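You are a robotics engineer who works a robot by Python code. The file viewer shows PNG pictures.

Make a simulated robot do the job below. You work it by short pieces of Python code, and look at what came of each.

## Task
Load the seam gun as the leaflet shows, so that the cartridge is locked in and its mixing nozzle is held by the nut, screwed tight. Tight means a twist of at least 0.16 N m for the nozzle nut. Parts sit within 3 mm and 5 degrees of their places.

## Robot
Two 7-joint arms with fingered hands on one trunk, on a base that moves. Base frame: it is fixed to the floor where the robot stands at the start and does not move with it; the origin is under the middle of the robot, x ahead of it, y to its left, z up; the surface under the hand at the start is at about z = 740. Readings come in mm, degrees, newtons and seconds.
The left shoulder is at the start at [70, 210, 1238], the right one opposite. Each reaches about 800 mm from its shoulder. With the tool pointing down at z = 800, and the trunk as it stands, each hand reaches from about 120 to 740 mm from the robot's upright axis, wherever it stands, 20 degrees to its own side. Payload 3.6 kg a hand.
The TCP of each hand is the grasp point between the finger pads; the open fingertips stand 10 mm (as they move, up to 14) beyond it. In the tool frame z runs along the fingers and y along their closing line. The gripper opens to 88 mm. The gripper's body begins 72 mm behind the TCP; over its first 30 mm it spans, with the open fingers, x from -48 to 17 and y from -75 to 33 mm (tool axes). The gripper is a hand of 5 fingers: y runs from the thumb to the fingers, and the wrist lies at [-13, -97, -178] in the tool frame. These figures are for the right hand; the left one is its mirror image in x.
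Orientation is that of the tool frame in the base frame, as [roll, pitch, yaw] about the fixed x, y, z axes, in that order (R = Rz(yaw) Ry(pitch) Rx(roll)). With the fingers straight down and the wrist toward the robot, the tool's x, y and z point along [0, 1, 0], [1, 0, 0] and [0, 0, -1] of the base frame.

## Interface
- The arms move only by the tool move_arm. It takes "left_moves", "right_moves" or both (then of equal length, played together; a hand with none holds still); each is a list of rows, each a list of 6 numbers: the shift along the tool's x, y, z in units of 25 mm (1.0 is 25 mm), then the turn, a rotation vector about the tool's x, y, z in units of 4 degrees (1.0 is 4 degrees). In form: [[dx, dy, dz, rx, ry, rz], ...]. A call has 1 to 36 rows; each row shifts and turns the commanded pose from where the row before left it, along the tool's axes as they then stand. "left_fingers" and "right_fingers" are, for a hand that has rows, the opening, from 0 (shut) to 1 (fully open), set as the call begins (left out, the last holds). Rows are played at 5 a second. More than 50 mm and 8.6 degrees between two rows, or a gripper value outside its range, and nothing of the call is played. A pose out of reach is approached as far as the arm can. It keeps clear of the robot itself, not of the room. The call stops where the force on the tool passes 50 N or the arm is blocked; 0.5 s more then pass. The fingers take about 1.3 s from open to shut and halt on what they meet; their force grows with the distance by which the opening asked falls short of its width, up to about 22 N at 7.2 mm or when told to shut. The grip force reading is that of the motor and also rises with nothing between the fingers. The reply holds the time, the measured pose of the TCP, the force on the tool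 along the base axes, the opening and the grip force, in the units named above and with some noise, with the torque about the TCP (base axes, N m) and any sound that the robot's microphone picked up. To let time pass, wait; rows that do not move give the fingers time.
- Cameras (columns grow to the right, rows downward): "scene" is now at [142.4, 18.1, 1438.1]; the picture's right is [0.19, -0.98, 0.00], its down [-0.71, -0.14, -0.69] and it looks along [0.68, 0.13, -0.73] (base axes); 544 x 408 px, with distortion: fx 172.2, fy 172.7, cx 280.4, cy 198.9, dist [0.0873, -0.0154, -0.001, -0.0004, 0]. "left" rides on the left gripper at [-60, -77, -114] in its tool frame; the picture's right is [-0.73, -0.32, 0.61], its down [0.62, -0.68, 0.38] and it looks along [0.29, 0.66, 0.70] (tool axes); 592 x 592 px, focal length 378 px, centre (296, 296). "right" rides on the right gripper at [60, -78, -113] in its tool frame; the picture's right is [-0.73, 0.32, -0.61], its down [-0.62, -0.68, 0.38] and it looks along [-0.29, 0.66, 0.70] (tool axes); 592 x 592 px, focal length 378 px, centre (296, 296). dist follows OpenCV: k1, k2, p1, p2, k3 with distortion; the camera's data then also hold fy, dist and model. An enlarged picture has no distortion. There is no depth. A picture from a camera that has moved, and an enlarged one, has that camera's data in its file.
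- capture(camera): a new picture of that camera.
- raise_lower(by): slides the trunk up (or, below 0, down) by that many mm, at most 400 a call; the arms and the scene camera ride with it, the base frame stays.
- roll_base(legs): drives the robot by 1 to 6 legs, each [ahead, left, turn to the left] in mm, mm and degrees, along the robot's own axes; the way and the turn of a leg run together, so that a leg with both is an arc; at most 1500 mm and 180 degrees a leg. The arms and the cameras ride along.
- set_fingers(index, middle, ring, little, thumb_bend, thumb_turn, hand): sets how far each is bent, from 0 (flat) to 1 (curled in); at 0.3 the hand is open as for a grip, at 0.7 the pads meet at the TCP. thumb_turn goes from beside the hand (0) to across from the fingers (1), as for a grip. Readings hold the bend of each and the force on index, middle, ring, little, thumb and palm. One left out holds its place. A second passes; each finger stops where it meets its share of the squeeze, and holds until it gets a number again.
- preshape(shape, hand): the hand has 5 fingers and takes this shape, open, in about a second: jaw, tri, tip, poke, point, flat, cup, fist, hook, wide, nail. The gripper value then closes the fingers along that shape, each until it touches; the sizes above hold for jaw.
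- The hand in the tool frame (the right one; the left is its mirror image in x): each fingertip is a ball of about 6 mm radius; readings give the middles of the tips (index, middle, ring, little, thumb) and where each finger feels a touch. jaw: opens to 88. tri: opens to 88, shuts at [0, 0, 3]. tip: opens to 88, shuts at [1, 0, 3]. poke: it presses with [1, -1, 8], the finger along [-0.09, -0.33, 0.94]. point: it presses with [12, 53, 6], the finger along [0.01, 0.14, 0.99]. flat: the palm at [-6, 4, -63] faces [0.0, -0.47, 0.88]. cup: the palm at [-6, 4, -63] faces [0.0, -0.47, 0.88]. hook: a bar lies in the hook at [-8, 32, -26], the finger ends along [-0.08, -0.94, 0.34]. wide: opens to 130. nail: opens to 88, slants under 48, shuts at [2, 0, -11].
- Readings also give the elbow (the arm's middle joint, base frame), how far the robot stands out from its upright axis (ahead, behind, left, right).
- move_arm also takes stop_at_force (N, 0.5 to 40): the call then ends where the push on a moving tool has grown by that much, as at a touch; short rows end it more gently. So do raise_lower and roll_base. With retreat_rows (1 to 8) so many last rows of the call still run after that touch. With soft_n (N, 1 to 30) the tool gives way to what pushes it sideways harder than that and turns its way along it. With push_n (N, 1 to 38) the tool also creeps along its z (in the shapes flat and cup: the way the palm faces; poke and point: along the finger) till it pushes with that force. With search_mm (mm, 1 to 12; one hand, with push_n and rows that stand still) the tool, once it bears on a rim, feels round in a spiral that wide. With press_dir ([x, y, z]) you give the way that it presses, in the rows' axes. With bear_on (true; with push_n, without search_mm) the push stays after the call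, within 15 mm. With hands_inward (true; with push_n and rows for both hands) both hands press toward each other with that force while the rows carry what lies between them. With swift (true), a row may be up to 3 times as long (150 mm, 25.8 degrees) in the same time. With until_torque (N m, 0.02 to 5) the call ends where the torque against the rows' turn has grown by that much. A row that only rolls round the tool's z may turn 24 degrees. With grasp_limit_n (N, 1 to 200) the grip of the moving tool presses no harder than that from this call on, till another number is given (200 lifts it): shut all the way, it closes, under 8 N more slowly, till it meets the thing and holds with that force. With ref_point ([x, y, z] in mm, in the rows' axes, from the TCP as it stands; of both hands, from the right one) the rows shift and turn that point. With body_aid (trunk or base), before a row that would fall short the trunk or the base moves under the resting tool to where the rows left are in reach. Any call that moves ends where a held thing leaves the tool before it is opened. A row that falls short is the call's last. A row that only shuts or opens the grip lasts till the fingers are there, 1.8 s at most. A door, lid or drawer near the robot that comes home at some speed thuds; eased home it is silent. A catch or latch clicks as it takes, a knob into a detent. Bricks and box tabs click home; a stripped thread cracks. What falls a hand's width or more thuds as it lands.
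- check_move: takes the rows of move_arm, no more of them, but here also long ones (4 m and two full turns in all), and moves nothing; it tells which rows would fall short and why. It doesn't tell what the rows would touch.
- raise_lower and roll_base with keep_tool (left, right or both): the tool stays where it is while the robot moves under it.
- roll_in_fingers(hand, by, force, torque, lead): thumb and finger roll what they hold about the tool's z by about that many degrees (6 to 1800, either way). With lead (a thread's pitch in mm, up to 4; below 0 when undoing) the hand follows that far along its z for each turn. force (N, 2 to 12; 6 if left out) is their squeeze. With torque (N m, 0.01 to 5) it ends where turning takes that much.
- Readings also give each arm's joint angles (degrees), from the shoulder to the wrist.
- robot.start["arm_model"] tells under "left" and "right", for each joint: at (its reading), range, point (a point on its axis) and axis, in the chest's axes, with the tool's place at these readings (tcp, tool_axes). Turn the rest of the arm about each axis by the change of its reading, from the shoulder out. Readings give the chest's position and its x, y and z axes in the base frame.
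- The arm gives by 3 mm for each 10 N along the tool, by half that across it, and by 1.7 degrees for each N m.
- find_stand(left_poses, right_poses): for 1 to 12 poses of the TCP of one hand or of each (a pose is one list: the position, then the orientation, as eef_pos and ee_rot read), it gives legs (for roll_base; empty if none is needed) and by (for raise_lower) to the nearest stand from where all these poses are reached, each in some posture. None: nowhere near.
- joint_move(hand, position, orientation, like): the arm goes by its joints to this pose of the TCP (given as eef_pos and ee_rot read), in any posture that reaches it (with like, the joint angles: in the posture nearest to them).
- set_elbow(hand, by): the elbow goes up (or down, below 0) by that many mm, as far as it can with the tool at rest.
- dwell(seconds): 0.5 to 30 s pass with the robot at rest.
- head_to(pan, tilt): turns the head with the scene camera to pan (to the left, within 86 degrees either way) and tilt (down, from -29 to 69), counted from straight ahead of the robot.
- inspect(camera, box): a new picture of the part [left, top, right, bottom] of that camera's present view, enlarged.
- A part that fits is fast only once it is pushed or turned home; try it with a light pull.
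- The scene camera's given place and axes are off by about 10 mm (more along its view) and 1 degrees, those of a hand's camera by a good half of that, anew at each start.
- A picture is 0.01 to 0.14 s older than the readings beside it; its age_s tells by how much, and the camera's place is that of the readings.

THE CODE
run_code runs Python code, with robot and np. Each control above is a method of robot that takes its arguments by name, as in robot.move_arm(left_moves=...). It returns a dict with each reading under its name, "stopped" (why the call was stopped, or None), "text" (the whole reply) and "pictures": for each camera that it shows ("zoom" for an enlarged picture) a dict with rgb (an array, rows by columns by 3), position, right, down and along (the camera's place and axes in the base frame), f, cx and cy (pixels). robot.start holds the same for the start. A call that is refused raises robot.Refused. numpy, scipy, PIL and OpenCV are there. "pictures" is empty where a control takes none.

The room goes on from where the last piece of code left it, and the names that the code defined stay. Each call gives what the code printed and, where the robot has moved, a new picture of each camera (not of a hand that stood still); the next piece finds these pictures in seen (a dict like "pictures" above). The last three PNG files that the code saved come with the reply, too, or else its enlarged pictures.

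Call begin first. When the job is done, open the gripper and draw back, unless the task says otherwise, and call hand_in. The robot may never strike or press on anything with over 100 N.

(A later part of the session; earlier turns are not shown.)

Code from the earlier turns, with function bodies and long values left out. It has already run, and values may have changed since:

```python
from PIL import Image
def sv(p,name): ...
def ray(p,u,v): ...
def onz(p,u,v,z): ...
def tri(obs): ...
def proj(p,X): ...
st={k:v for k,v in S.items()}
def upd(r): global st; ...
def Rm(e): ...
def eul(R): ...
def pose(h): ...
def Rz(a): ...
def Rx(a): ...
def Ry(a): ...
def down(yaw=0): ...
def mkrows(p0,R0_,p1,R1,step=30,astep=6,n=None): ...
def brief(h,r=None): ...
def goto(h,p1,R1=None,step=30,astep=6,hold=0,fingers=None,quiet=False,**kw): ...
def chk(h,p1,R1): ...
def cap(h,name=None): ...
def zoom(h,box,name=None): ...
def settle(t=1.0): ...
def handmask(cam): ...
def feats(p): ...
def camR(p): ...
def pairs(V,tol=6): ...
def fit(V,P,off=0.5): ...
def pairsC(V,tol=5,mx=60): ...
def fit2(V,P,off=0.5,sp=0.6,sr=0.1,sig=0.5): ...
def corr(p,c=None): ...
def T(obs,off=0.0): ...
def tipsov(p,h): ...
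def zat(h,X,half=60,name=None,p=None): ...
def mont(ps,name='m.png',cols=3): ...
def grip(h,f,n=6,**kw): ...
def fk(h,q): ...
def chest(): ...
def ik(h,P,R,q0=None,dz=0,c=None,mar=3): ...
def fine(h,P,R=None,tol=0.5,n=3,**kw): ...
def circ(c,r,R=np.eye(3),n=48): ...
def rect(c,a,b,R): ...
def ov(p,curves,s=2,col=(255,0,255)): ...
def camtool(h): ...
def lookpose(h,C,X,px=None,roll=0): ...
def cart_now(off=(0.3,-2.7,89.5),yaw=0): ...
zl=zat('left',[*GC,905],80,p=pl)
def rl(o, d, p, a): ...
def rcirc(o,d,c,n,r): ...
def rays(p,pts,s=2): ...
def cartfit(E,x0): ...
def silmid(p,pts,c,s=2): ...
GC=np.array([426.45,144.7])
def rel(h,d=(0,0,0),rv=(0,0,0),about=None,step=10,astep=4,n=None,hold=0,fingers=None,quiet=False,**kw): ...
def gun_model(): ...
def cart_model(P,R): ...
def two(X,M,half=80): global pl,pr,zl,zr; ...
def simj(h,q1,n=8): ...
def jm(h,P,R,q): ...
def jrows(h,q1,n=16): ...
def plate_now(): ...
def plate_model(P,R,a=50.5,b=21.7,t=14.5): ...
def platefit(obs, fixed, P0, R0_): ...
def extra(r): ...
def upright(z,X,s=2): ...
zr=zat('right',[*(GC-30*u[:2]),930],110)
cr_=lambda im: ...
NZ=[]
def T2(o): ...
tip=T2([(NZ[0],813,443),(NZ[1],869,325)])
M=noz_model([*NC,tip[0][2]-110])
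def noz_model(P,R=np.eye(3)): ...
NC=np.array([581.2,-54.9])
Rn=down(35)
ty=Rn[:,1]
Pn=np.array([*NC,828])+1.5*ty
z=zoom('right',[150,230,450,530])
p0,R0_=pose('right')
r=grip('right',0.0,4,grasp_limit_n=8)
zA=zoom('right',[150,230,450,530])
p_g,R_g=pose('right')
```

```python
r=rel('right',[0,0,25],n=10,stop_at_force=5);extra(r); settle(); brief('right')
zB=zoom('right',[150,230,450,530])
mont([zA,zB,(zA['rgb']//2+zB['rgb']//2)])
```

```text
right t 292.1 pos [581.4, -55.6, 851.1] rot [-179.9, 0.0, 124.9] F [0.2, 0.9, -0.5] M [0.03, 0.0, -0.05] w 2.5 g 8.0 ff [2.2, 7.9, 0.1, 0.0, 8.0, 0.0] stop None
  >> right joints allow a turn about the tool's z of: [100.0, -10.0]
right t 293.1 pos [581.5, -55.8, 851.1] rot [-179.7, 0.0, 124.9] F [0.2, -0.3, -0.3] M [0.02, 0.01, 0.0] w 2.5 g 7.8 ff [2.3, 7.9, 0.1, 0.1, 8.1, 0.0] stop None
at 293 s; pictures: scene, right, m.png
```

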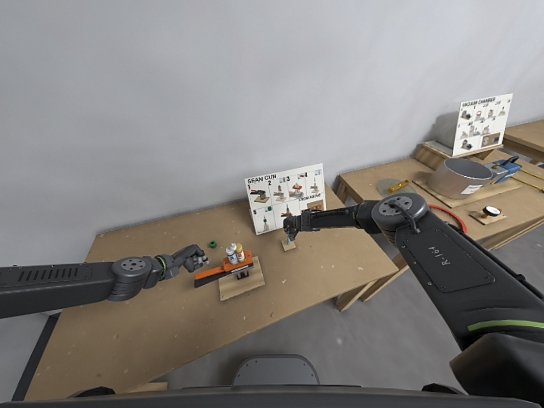

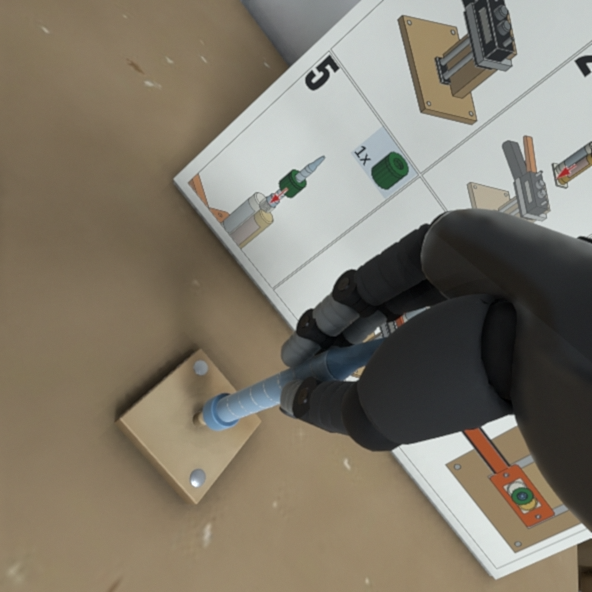

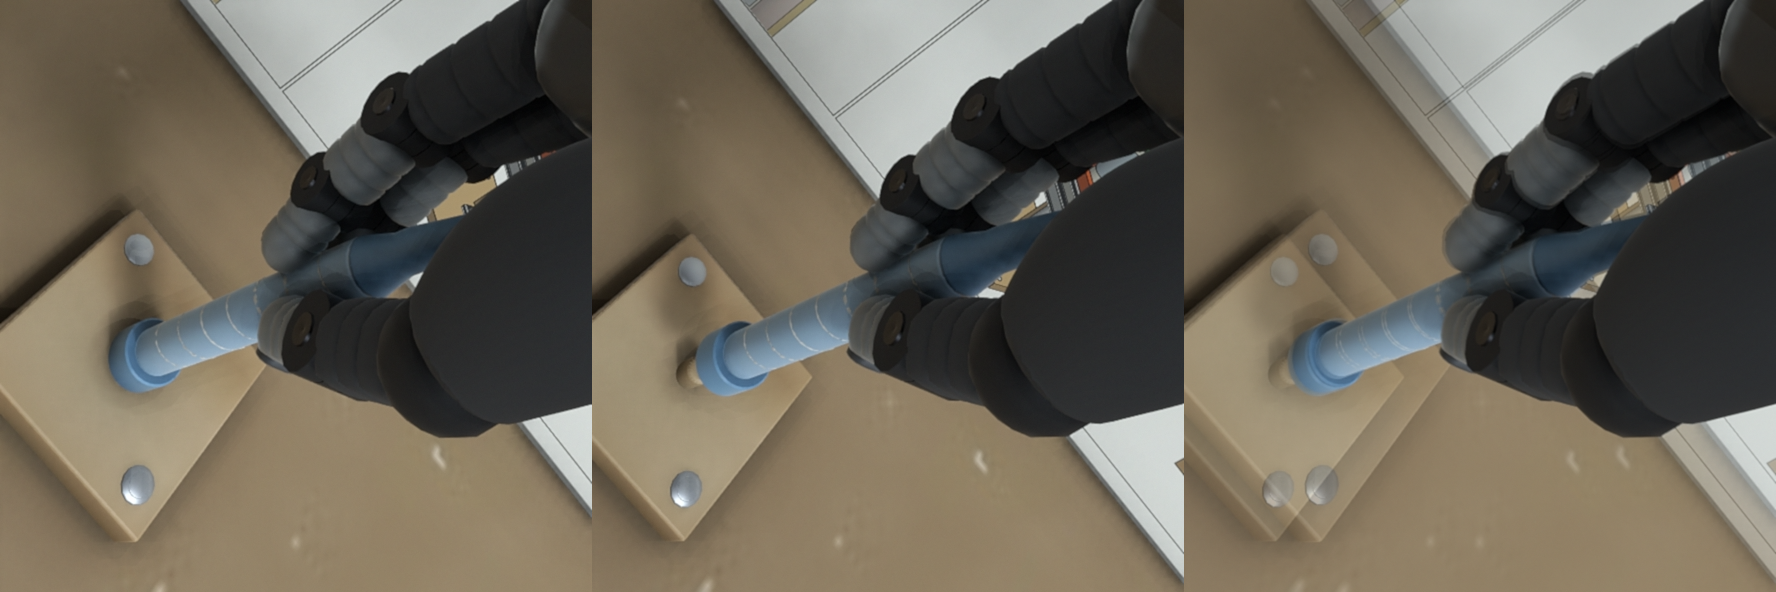

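```python
rel('right',[0,0,20],step=10)
goto('right',[520,-40,1060],Rn,step=25)
goto('left',[420,330,1020],down(-30)@Ry(-20))
upd(robot.preshape(shape='tri',hand='left'))
X=np.array([*GC,1030])
opts=[]
for C in ([410,370,1060],[380,370,1070],[410,370,1090]):
  for px in ((420,130),(420,220)):
   for roll in(-25,0):
    P,R=lookpose('left',np.array(C,float),X,px=px,roll=roll)
    t=chk('left',P,R)
    opts.append((P,R))
    print(len(opts)-1,C,px,roll,np.round(P),np.round(eul(R)),t[:60].split('\n')[0],'idx',np.round(P+R@[-5,50,3]),'th',np.round(P+R@[0,-50,3]))
print(chk('right',[*GC,1110],Rn))
```

```text
right t 294.2 pos [581.1, -54.7, 871.8] rot [-179.7, 0.0, 124.9] F [-0.3, -0.8, 0.3] M [-0.04, 0.01, -0.01] w 2.5 g 7.8 ff [2.2, 7.8, 0.0, 0.0, 8.1, 0.1] stop None
right t 296.2 pos [518.8, -40.6, 1058.5] rot [179.6, -0.1, 125.3] F [-0.6, -0.2, 0.1] M [0.04, 0.01, -0.02] w 2.5 g 7.4 ff [2.4, 7.8, 0.0, 0.0, 8.0, 0.0] stop None
left t 296.8 pos [396.2, 235.5, 958.4] rot [179.2, 30.1, 89.2] F [0.3, -0.4, -0.5] M [0.0, 0.0, 0.0] w 0.0 g 0.0 ff [0.0, 0.0, 0.0, 0.0, 0.0, 0.0] stop None
0 [410, 370, 1060] (420, 130) -25 [473. 270. 975.] [155.  32.  22.] every row is in reach idx [496. 229. 993.] th [445. 306. 955.]
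1 [410, 370, 1060] (420, 130) 0 [ 498.  268. 1005.] [148.   8.  17.] every row is in reach idx [ 509.  225. 1029.] th [482. 306. 976.]
2 [410, 370, 1060] (420, 220) -25 [ 478.  254. 1004.] [141.  29.  13.] every row is in reach idx [ 496.  217. 1032.] th [453. 286. 974.]
3 [410, 370, 1060] (420, 220) 0 [ 489.  251. 1033.] [137.   4.   9.] every row is in reach idx [ 492.  212. 1064.] th [481. 285. 997.]
4 [380, 370, 1070] (420, 130) -25 [455. 282. 981.] [158.  31.  31.] every row is in reach idx [483. 244. 997.] th [422. 315. 963.]
5 [380, 370, 1070] (420, 130) 0 [ 480.  282. 1011.] [151.   7.  25.] every row is in reach idx [ 497.  240. 1033.] th [459. 319. 984.]
6 [380, 370, 1070] (420, 220) -25 [ 462.  266. 1009.] [143.  29.  22.] every row is in reach idx [ 485.  230. 1036.] th [433. 296. 981.]
7 [380, 370, 1070] (420, 220) 0 [ 474.  263. 1038.] [140.   4.  17.] left hand would fall short: row 3 (row 3: the arm can't take idx [ 482.  224. 1068.] th [ 461.  297. 1003.]
8 [410, 370, 1090] (420, 130) -25 [472. 282. 993.] [163.  29.  27.] every row is in reach idx [ 495.  239. 1005.] th [444. 320. 978.]
9 [410, 370, 1090] (420, 130) 0 [ 497.  276. 1022.] [156.   6.  18.] every row is in reach idx [ 508.  230. 1040.] th [481. 317. 998.]
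10 [410, 370, 1090] (420, 220) -25 [ 477.  262. 1019.] [149.  28.  17.] every row is in reach idx [ 496.  221. 1042.] th [452. 297. 994.]
11 [410, 370, 1090] (420, 220) 0 [ 489.  255. 1047.] [145.   4.   9.] every row is in reach idx [ 492.  213. 1074.] th [ 480.  294. 1016.]
every row is in reach
right fingertips at the last pose, as now bent (base frame): [[427.0, 153.0, 1108.0], [436.0, 144.0, 1107.0], [435.0, 125.0, 1166.0], [441.0, 116.0, 1170.0], [418.0, 138.0, 1108.0]]
at 298 s; pictures: scene, right, left
```

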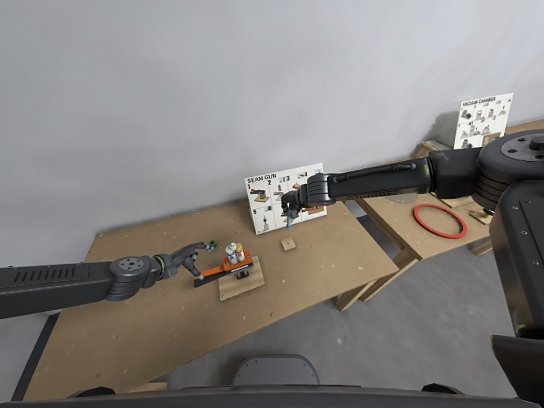

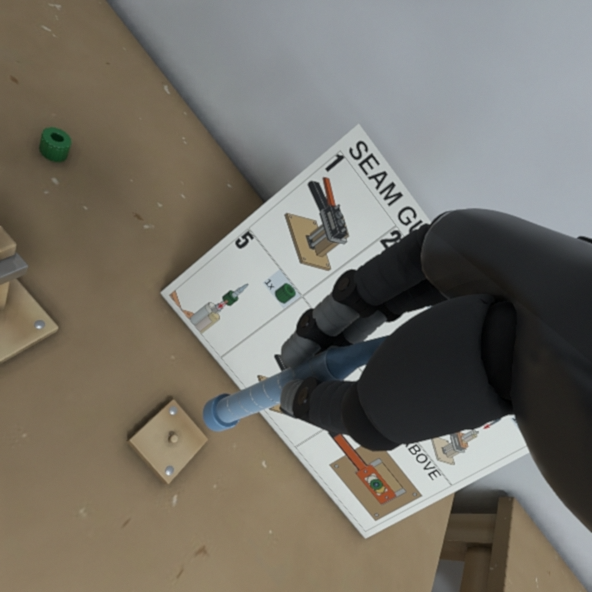

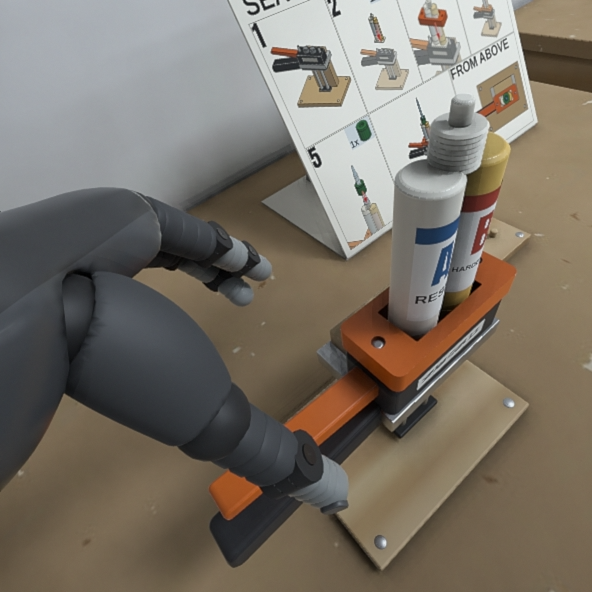

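```python
print(st['left_joint angles'])
def go(h,P,R=None,**kw):
    if R is None: R=pose(h)[1]
    t=chk(h,P,R)
    if 'every row' not in t: raise RuntimeError(t)
    r=goto(h,P,R,**kw)
    if 'out of reach' in r['text'] or r['stopped']: extra(r)
    return r
go('left',*opts[5],stop_at_force=4); print(st['left_joint angles'])
```

```text
[97.8, 74.8, -147.5, 123.4, 163.6, 19.5, -43.9]
left t 302.8 pos [479.4, 282.9, 1008.8] rot [150.8, 7.6, 24.4] F [0.5, 0.2, 1.4] M [0.0, 0.0, 0.01] w 85.9 g 0.0 ff [0.1, 0.0, 0.0, 0.0, 0.0, 0.0] stop None
[34.1, 68.7, -54.8, 85.8, 147.7, -50.7, -88.0]
at 303 s; pictures: scene, left
```

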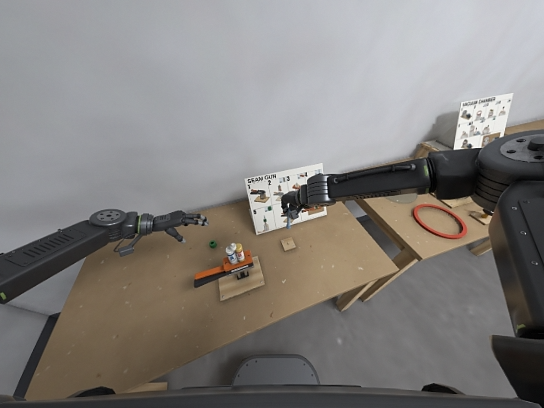

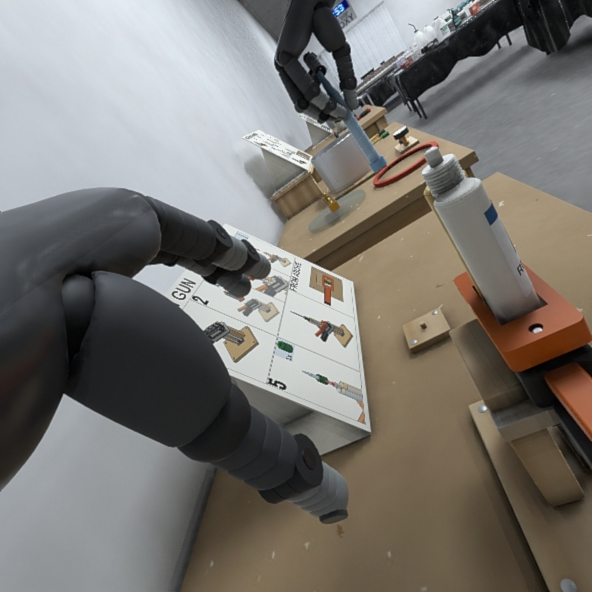

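```python
go('right',[500,0,1112],Rn,step=20)
go('right',[*GC,1112],Rn,step=20)
go('right',[*GC,1099],Rn,step=5,stop_at_force=2); settle(); brief('right')
p0,R0_=pose('right'); NB=p0+R0_@(R_g.T@(np.array([*NC,751.5])-p_g)); print(NB)
def neck_model(): return [circ([*GC,z],r) for z,r in[(1007.5,10),(1007.5,4.2),(1016.8,3)]]
two([*GC,1040],noz_model(NB)+neck_model(),half=95)
```

```text
right t 304.1 pos [499.3, -1.4, 1111.8] rot [179.9, 0.2, 125.0] F [0.8, -0.6, 0.0] M [-0.03, 0.0, 0.02] w 1.8 g 8.1 ff [2.3, 7.6, 0.1, 0.0, 8.0, 0.1] stop None
right t 306.5 pos [426.7, 146.5, 1113.1] rot [179.9, 0.0, 124.8] F [-0.2, -0.1, -0.3] M [-0.01, -0.03, -0.01] w 1.8 g 8.0 ff [2.5, 7.6, 0.1, 0.1, 8.0, 0.0] stop None
right t 307.7 pos [427.1, 145.3, 1099.5] rot [179.9, -0.2, 125.0] F [-0.3, 0.8, -0.3] M [0.0, -0.02, -0.05] w 1.8 g 7.6 ff [2.3, 7.6, 0.1, 0.1, 8.1, 0.1] stop None
right t 308.7 pos [427.3, 145.4, 1099.6] rot [179.9, -0.2, 125.0] F [-0.9, -0.4, 0.0] M [-0.01, 0.03, -0.02] w 2.0 g 8.4 ff [2.6, 7.2, 0.1, 0.1, 7.6, 0.0] stop None
[ 427.1   145.44 1025.6 ]
at 309 s; pictures: scene, right, l.png, r.png
```

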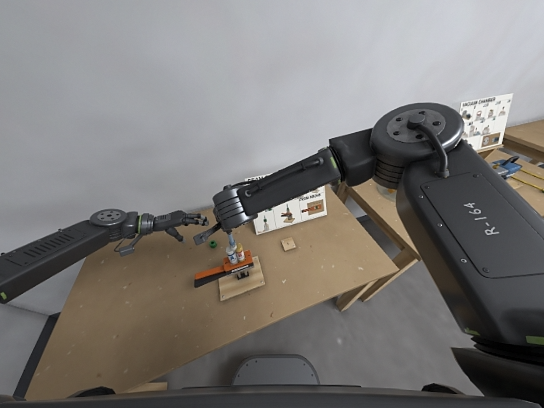

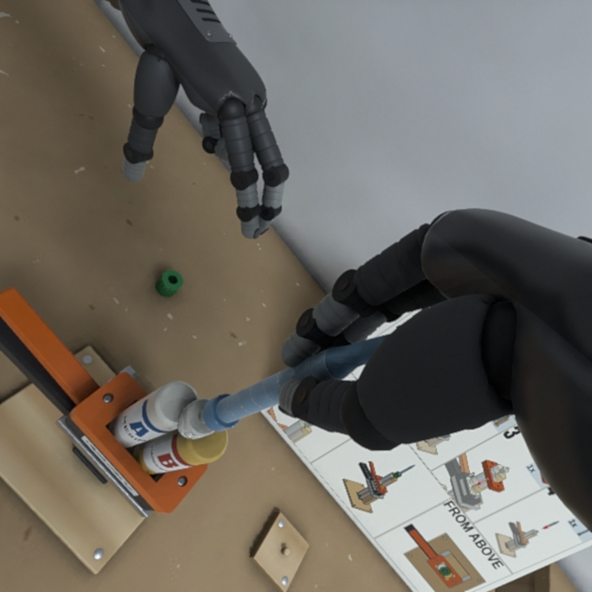

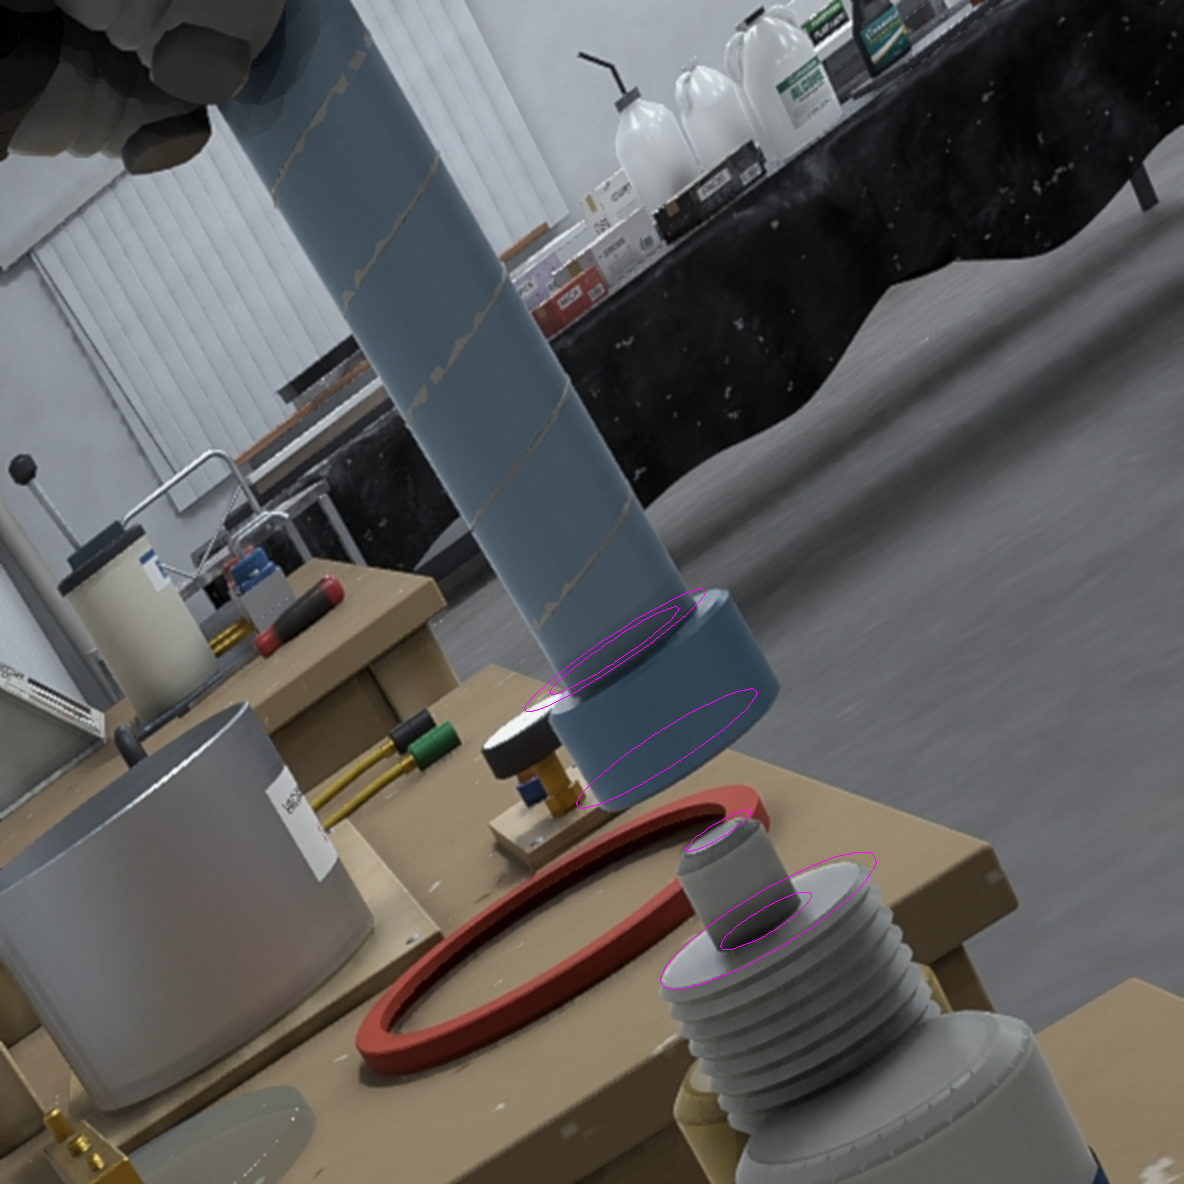

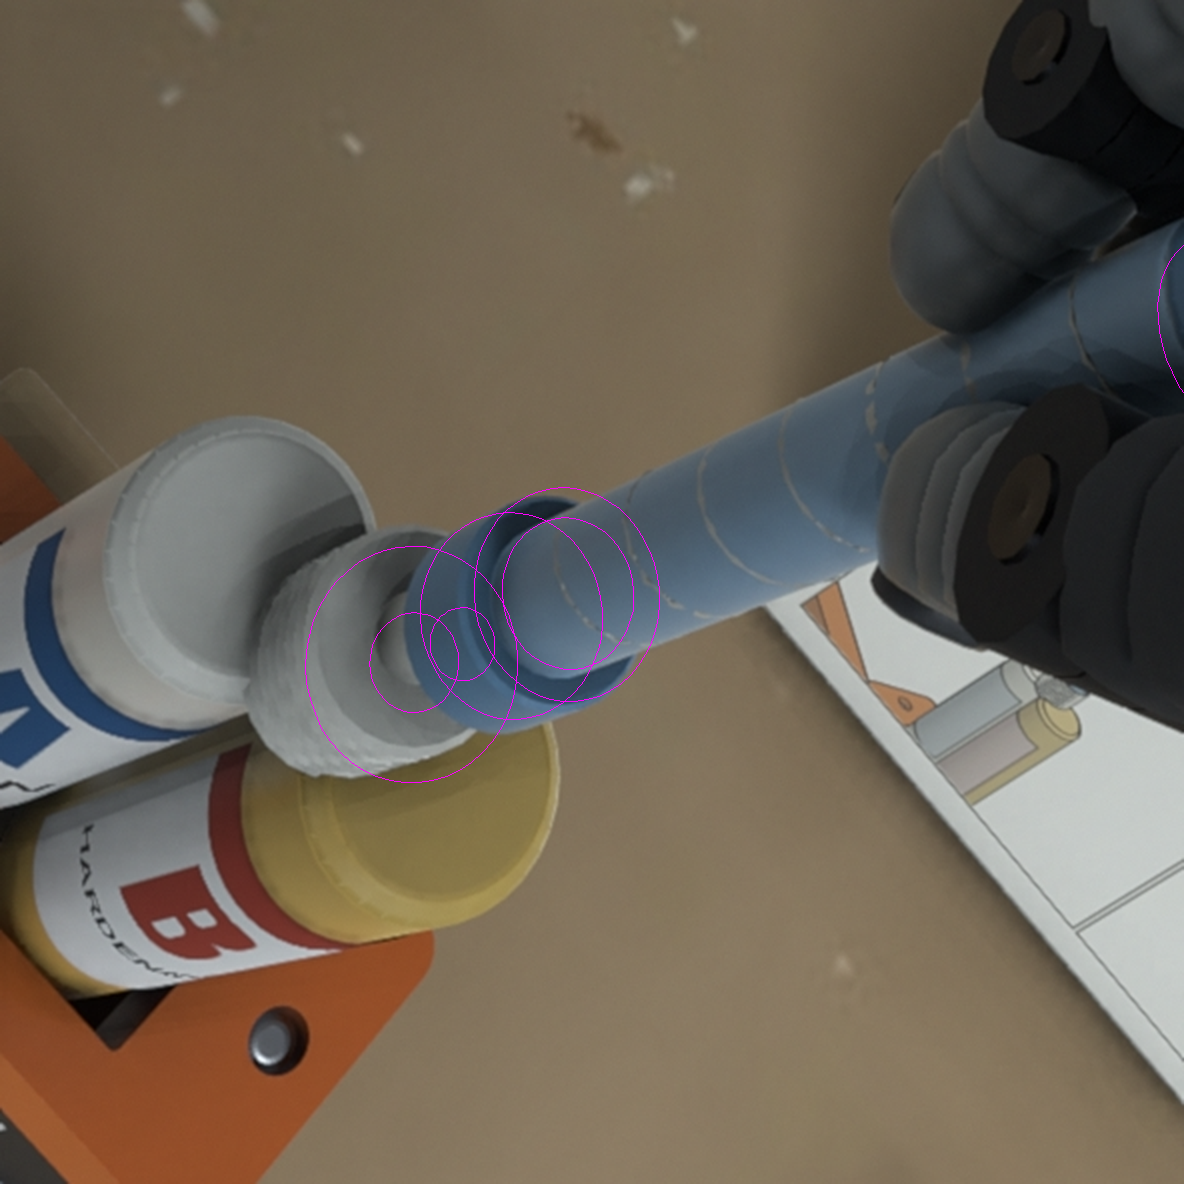

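```python
def lat(p,pair,c=None,s=2):
    c=GC if c is None else c
    rs=rays(p,pair,s);v=[rl(o,d,np.array([*c,0.]),np.array([0,0,1.])) for o,d in rs]
    o,d=rs[0][0],(rs[0][1]+rs[1][1]);d/=np.linalg.norm(d);n=np.cross(d,[0,0,1.]);n/=np.linalg.norm(n)
    t=((np.array(c)-o[:2])@d[:2])/(d[:2]@d[:2])
    return -np.mean(v),abs(v[0]-v[1])/2,o[2]+t*d[2],n[:2]
for nm,p,pr_ in [('L collar',zl,[(578,768),(755,640)]),('L body hi',zl,[(275,205),(400,85)]),('L spig',zl,[(697,915),(783,862)]),('L neck',zl,[(690,1045),(900,930)]),
  ('R collar',zr,[(500,507),(560,720)]),('R body',zr,[(880,363),(930,530)]),('R body lo',zr,[(650,472),(720,612)]),('R neck',zr,[(350,540),(400,764)])]:
    print(nm,lat(p,pr_))
```

```text
L collar (np.float64(0.7949348271722232), np.float64(8.381254426139302), np.float64(1028.6764433375301), array([-0.98, -0.2 ]))
L body hi (np.float64(-1.5844472972490915), np.float64(5.975251329150284), np.float64(1080.3693322569595), array([-0.98, -0.21]))
L spig (np.float64(-0.6646409925284202), np.float64(4.047337062302875), np.float64(1011.2718527873), array([-0.98, -0.2 ]))
L neck (np.float64(-0.5900696351079304), np.float64(9.761939702060454), np.float64(1000.7297703557401), array([-0.98, -0.2 ]))
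R collar (np.float64(-0.4685419432056088), np.float64(8.734936266182622), np.float64(1029.1720859881389), array([-0.1 , -0.99]))
R body (np.float64(-1.8630207498175322), np.float64(5.593408900713825), np.float64(1082.5520698903995), array([-0.09, -1.  ]))
R body lo (np.float64(-1.3059657482421372), np.float64(5.64661533601772), np.float64(1054.1101406615528), array([-0.1, -1. ]))
R neck (np.float64(-2.1180309831516824), np.float64(9.934277038999703), np.float64(1000.7918066848508), array([-0.09, -1.  ]))
at 309 s; pictures: none, as the robot has not moved
```

```python
rel('right',[1.34,1.68,0],[1.26,-2.42,0],about=[*(GC-[0.7,0.]),1024],n=2)
rel('right',[0,0,-5],n=3,hold=1,stop_at_force=2); settle(0.5)
two([*GC,1035],noz_model([*GC,1019])+neck_model(),half=95)
```

```text
right t 309.4 pos [425.5, 144.1, 1099.7] rot [177.4, 0.3, 125.1] F [0.3, 0.5, 0.1] M [0.01, 0.05, 0.01] w 2.0 g 7.5 ff [2.8, 7.2, 0.0, 0.0, 7.8, 0.0] stop None
right t 310.5 pos [425.6, 143.2, 1094.6] rot [177.4, 0.2, 125.0] F [-0.6, 0.1, 0.2] M [0.01, 0.01, 0.0] w 2.0 g 7.6 ff [2.5, 7.5, 0.0, 0.0, 7.9, 0.0] stop None
at 311 s; pictures: scene, right, l.png, r.png
```

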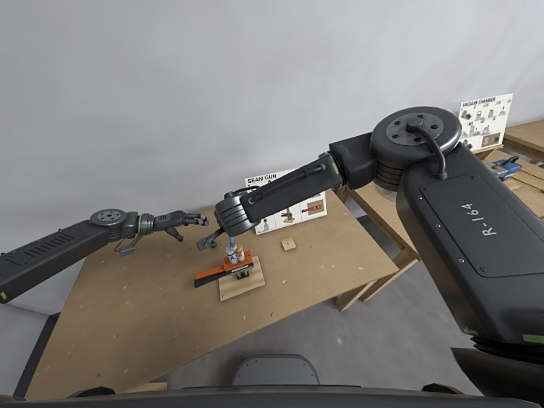

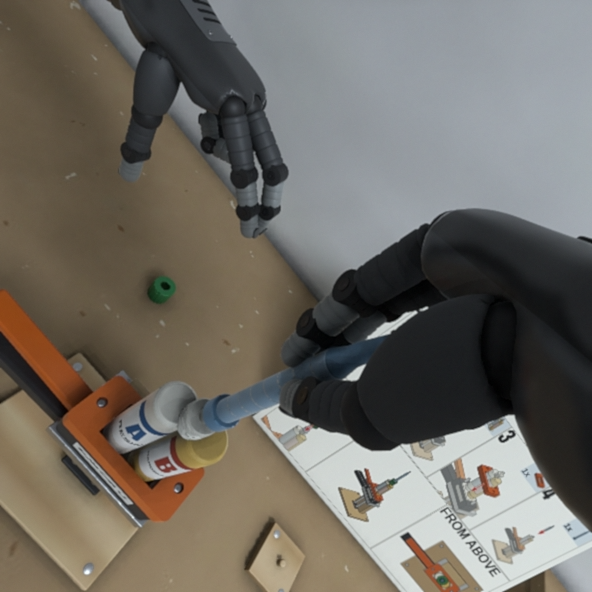

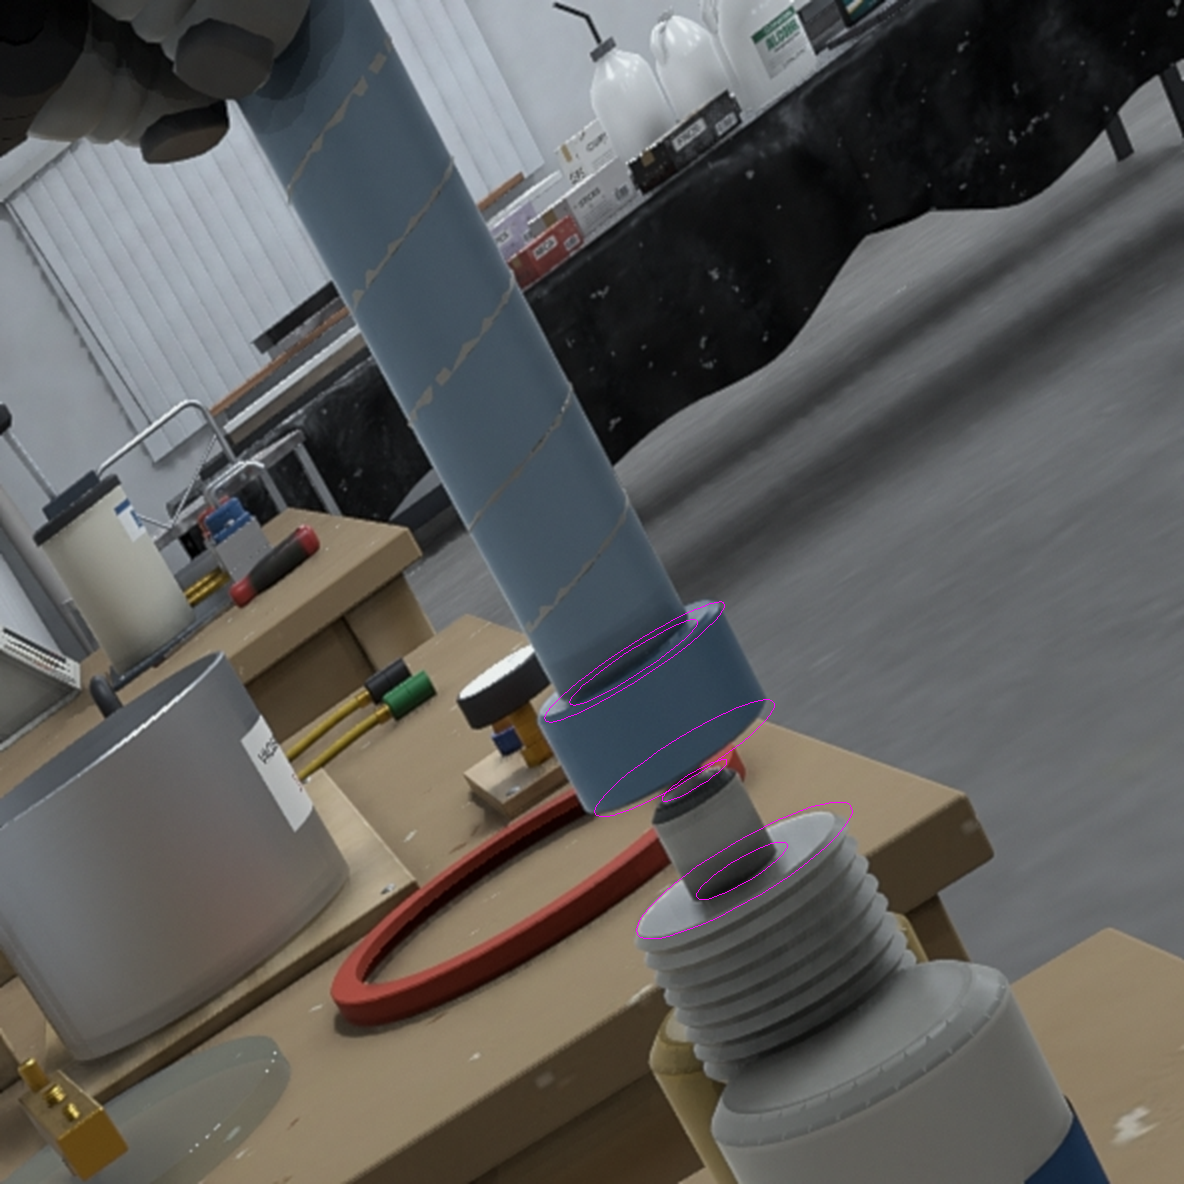

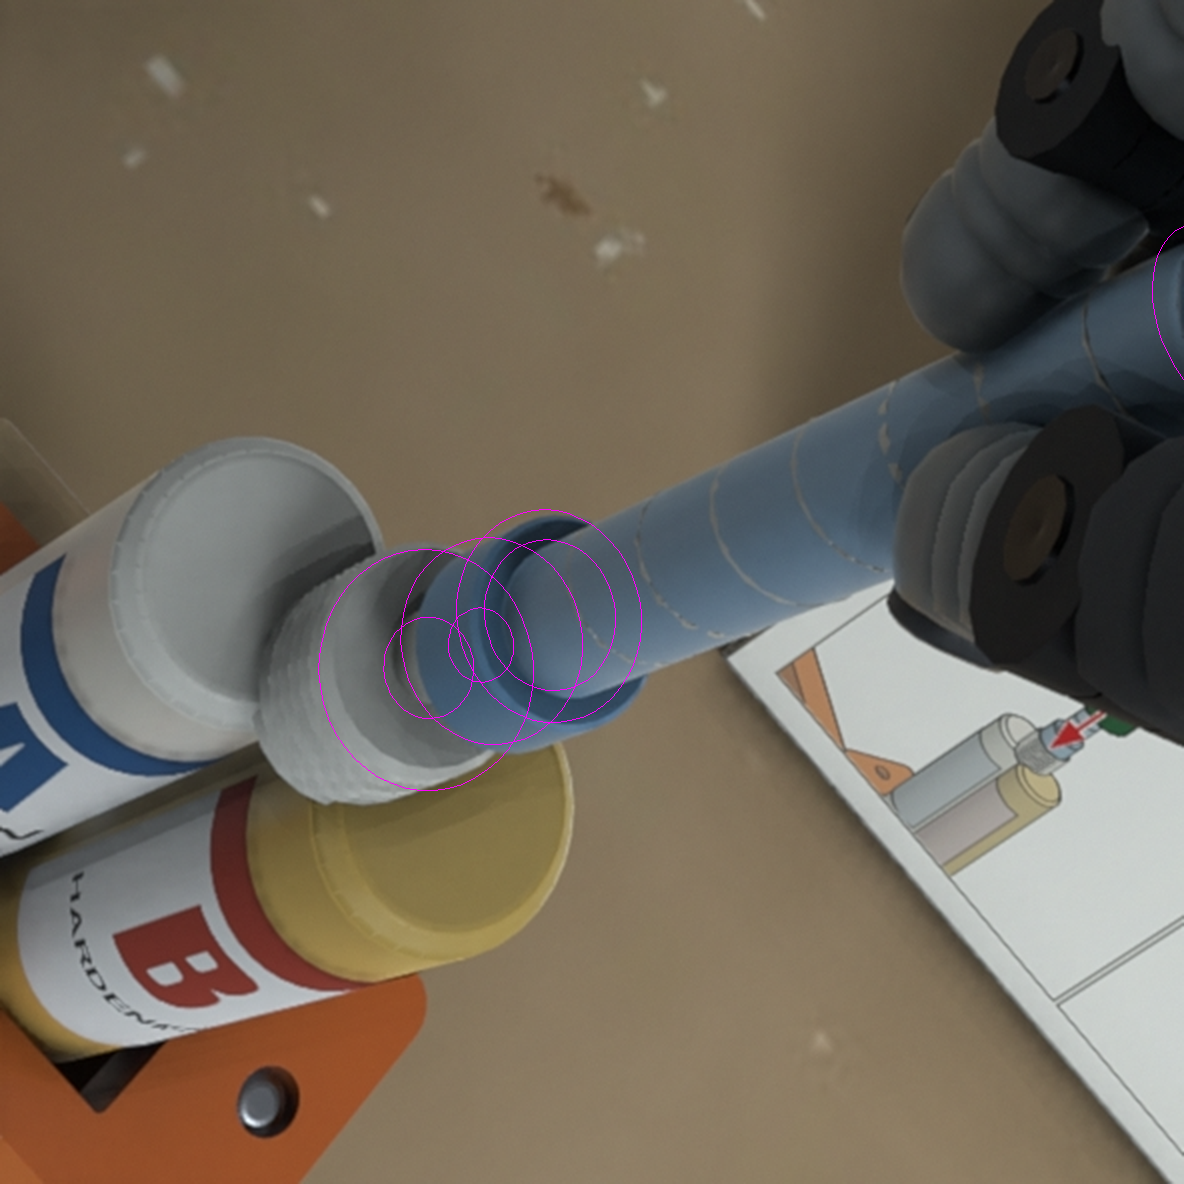

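```python
for nm,p,pr_ in [('L collar',zl,[(566,770),(745,648)]),('L body hi',zl,[(290,193),(412,80)]),('L spig',zl,[(670,863),(757,810)]),
  ('R collar',zr,[(505,530),(575,738)]),('R body',zr,[(890,383),(880,583)]),('R body lo',zr,[(660,494),(730,638)]),('R neck',zr,[(360,562),(420,790)])]:
    print(nm,lat(p,pr_))
zz=zoom('right',[175,385,255,465]); Image.fromarray(ov(zz,[])).save('r.png')
```

```text
L collar (np.float64(-0.26436243096670786), np.float64(8.443311273244298), np.float64(1023.9948977985166), array([-0.98, -0.2 ]))
L body hi (np.float64(-0.5621062891920832), np.float64(5.776018187574694), np.float64(1076.1676157916945), array([-0.98, -0.2 ]))
L spig (np.float64(-0.7469416653216359), np.float64(4.0814687053887315), np.float64(1011.5209452464204), array([-0.98, -0.2 ]))
R collar (np.float64(0.9997408583353513), np.float64(8.584479888877027), np.float64(1025.912446922477), array([-0.07, -1.  ]))
R body (np.float64(0.918631023433639), np.float64(5.910627230726881), np.float64(1072.982656881718), array([-0.06, -1.  ]))
R body lo (np.float64(0.8949664767468533), np.float64(5.778196443351929), np.float64(1049.142295329938), array([-0.07, -1.  ]))
R neck (np.float64(-0.7024697250949057), np.float64(9.975151644115092), np.float64(1000.5702937386191), array([-0.05, -1.  ]))
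at 311 s; pictures: r.png
```

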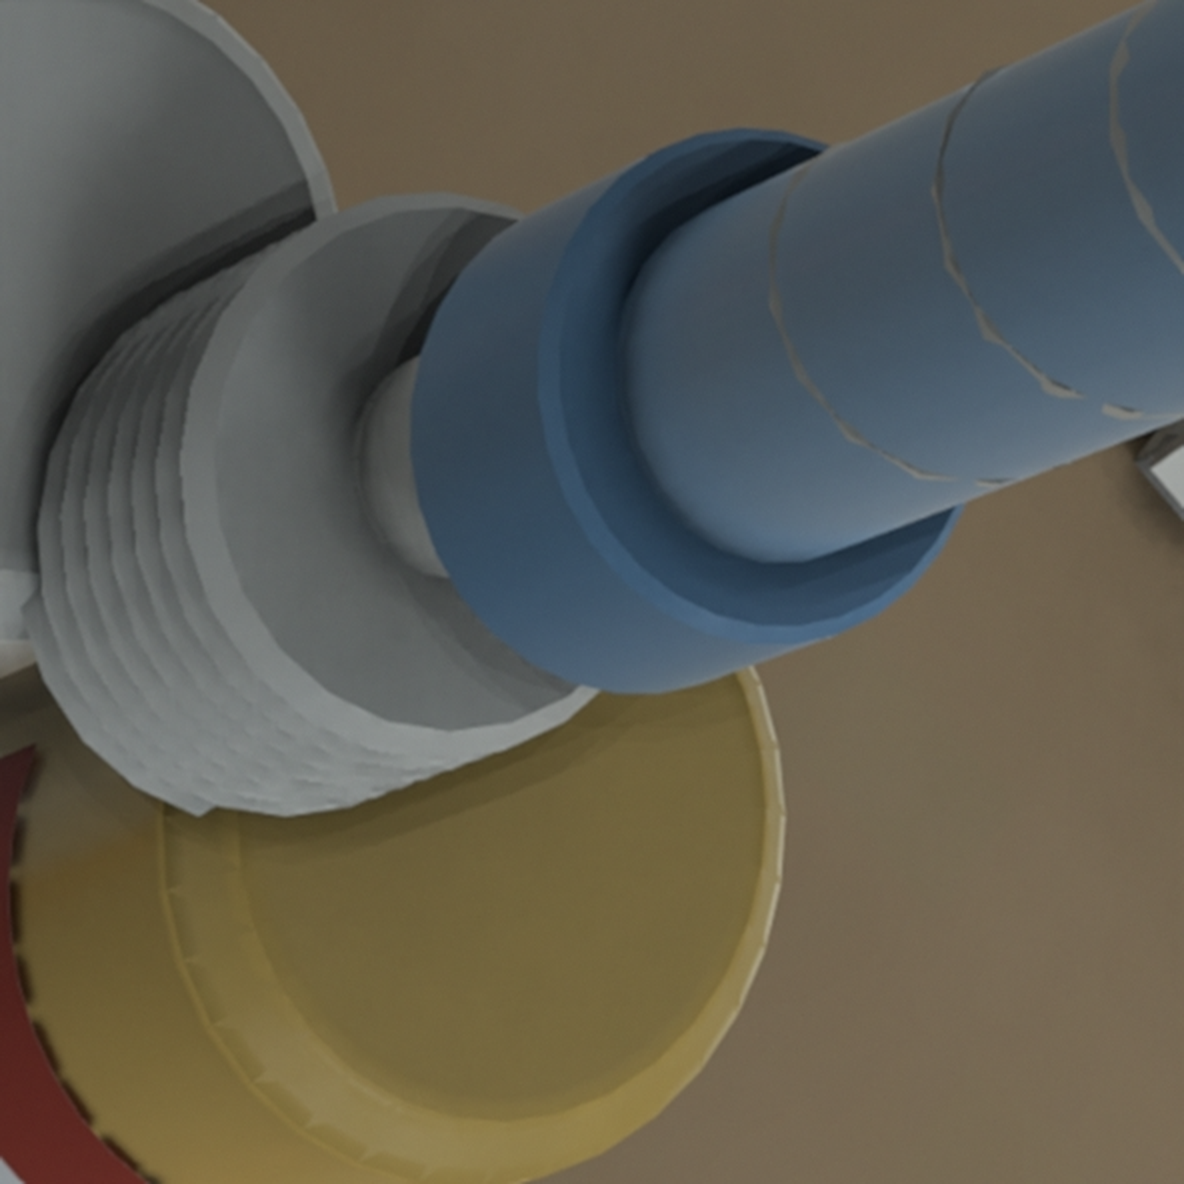

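```python
rel('right',[0.15,1.7,0],hold=2); settle(0.5)
zz=zoom('right',[175,385,255,465]); Image.fromarray(ov(zz,[])).save('r.png')
zl=zat('left',[*GC,1018],40); Image.fromarray(upright(zl,[*GC,1018],1)).save('l.png')
```

```text
right t 311.7 pos [424.8, 145.8, 1095.1] rot [177.4, 0.2, 125.0] F [-0.2, 0.2, -0.9] M [-0.01, 0.01, 0.03] w 2.0 g 8.2 ff [2.4, 7.5, 0.0, 0.0, 7.9, 0.1] stop None
at 312 s; pictures: scene, r.png, l.png
```

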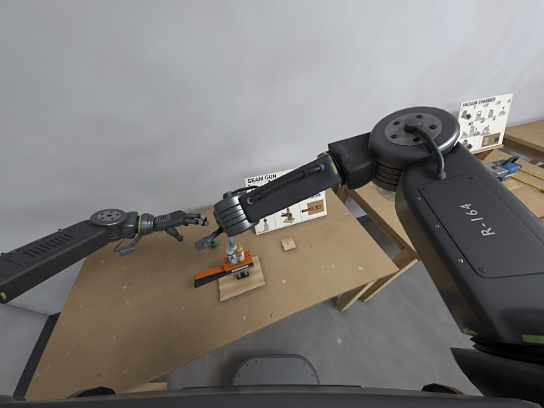

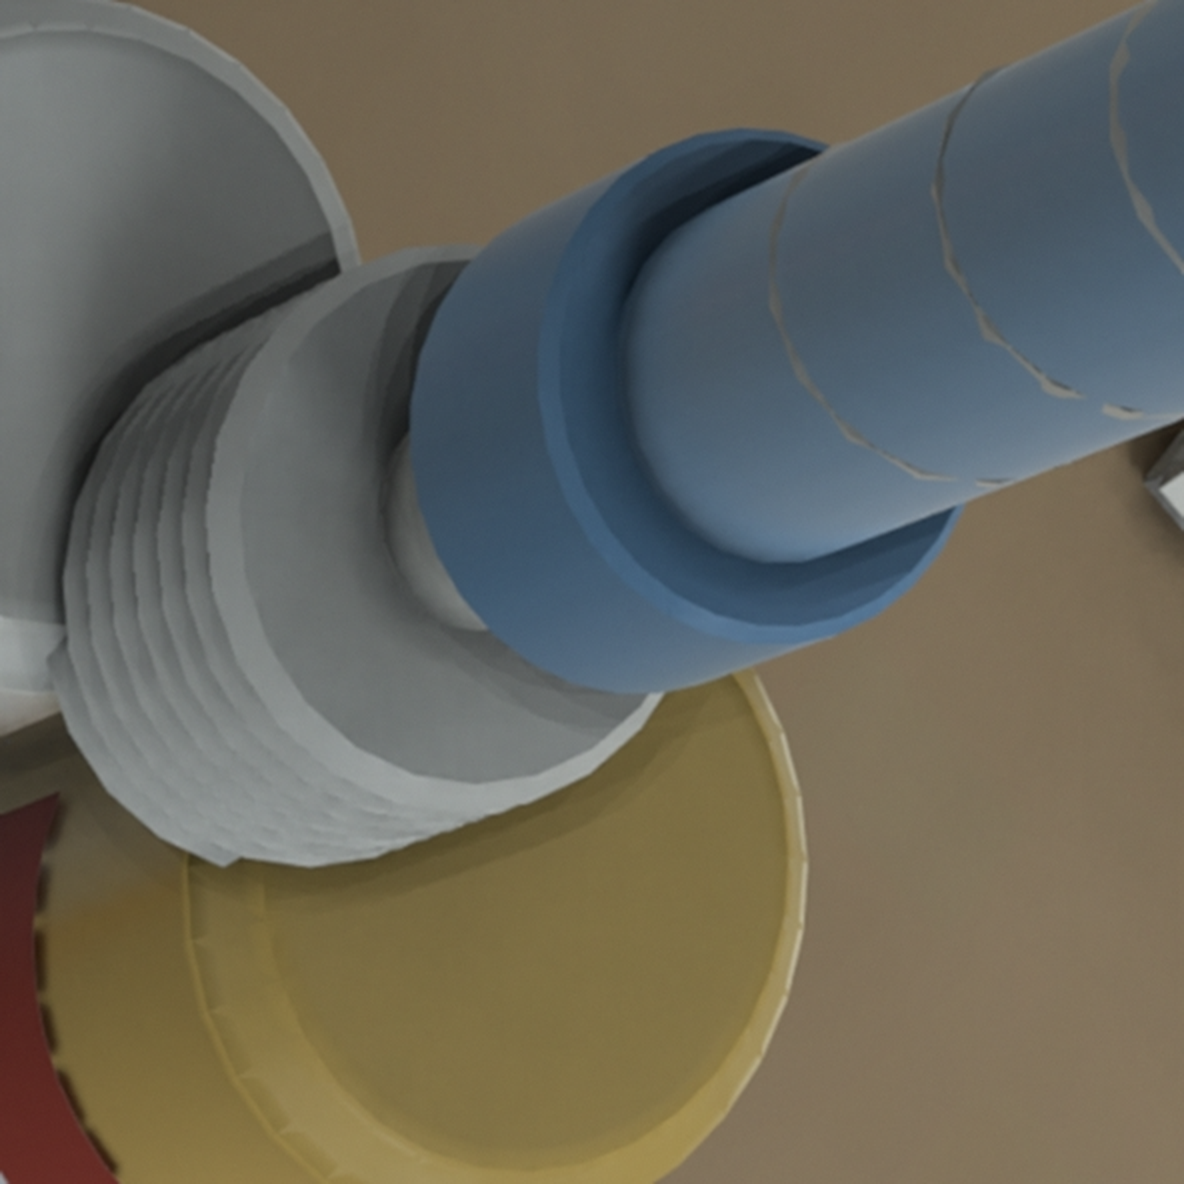

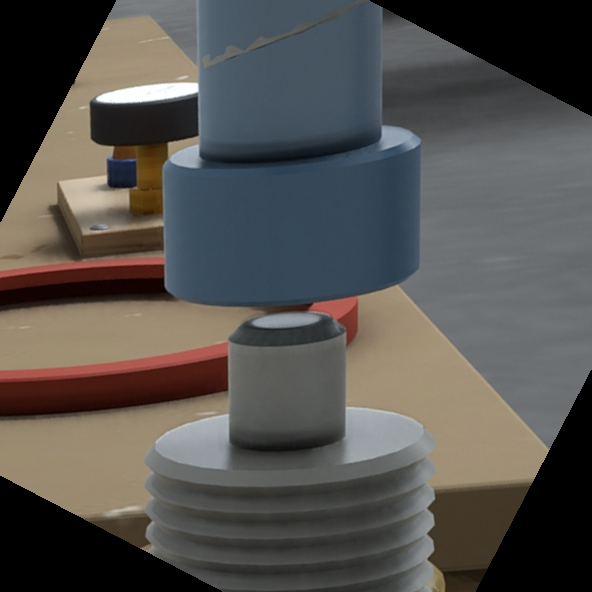

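```python
ims=[]
rel('right',[0.25,0,0],quiet=True)
for i in range(5):
    r=rel('right',[0,0,-3],n=3,hold=2,stop_at_force=3);extra(r)
    zl=zat('left',[*GC,1018],50); ims.append(upright(zl,[*GC,1018],1))
    if r['stopped']: break
mont(ims)
```

```text
right t 313.7 pos [425.2, 146.0, 1091.8] rot [177.4, 0.2, 125.0] F [0.5, 0.3, -0.1] M [-0.02, -0.03, -0.01] w 2.0 g 8.3 ff [2.4, 7.6, 0.0, 0.0, 8.0, 0.1] stop None
  >> right joints allow a turn about the tool's z of: [60.0, -40.0]
right t 314.9 pos [424.5, 145.2, 1088.7] rot [177.4, 0.5, 125.0] F [0.5, -0.1, 2.4] M [-0.01, -0.01, 0.0] w 2.0 g 7.9 ff [2.2, 8.6, 0.0, 0.0, 8.5, 0.1] stop None
  >> right joints allow a turn about the tool's z of: [60.0, -40.0]
right t 316.1 pos [427.4, 145.6, 1088.2] rot [177.4, 0.4, 125.0] F [-0.5, 0.6, 4.4] M [0.0, 0.0, 0.01] w 2.0 g 7.9 ff [2.3, 9.0, 0.0, 0.1, 9.2, 0.0] stop None
  >> right joints allow a turn about the tool's z of: [60.0, -40.0]
right t 317.3 pos [426.4, 145.8, 1086.0] rot [177.3, 0.4, 125.0] F [-0.4, 0.1, 8.3] M [-0.04, -0.03, -0.03] w 2.4 g 8.1 ff [2.3, 9.5, 0.0, 0.0, 9.7, 0.0] stop None
  >> right joints allow a turn about the tool's z of: [60.0, -40.0]
right t 318.5 pos [424.8, 146.6, 1082.7] rot [177.4, 0.4, 125.1] F [-0.1, -0.9, 6.2] M [-0.01, 0.02, -0.02] w 2.4 g 8.1 ff [2.4, 9.2, 0.1, 0.1, 9.5, 0.1] stop None
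  >> right joints allow a turn about the tool's z of: [60.0, -40.0] | heard: snap
at 319 s; pictures: scene, right, m.png
```

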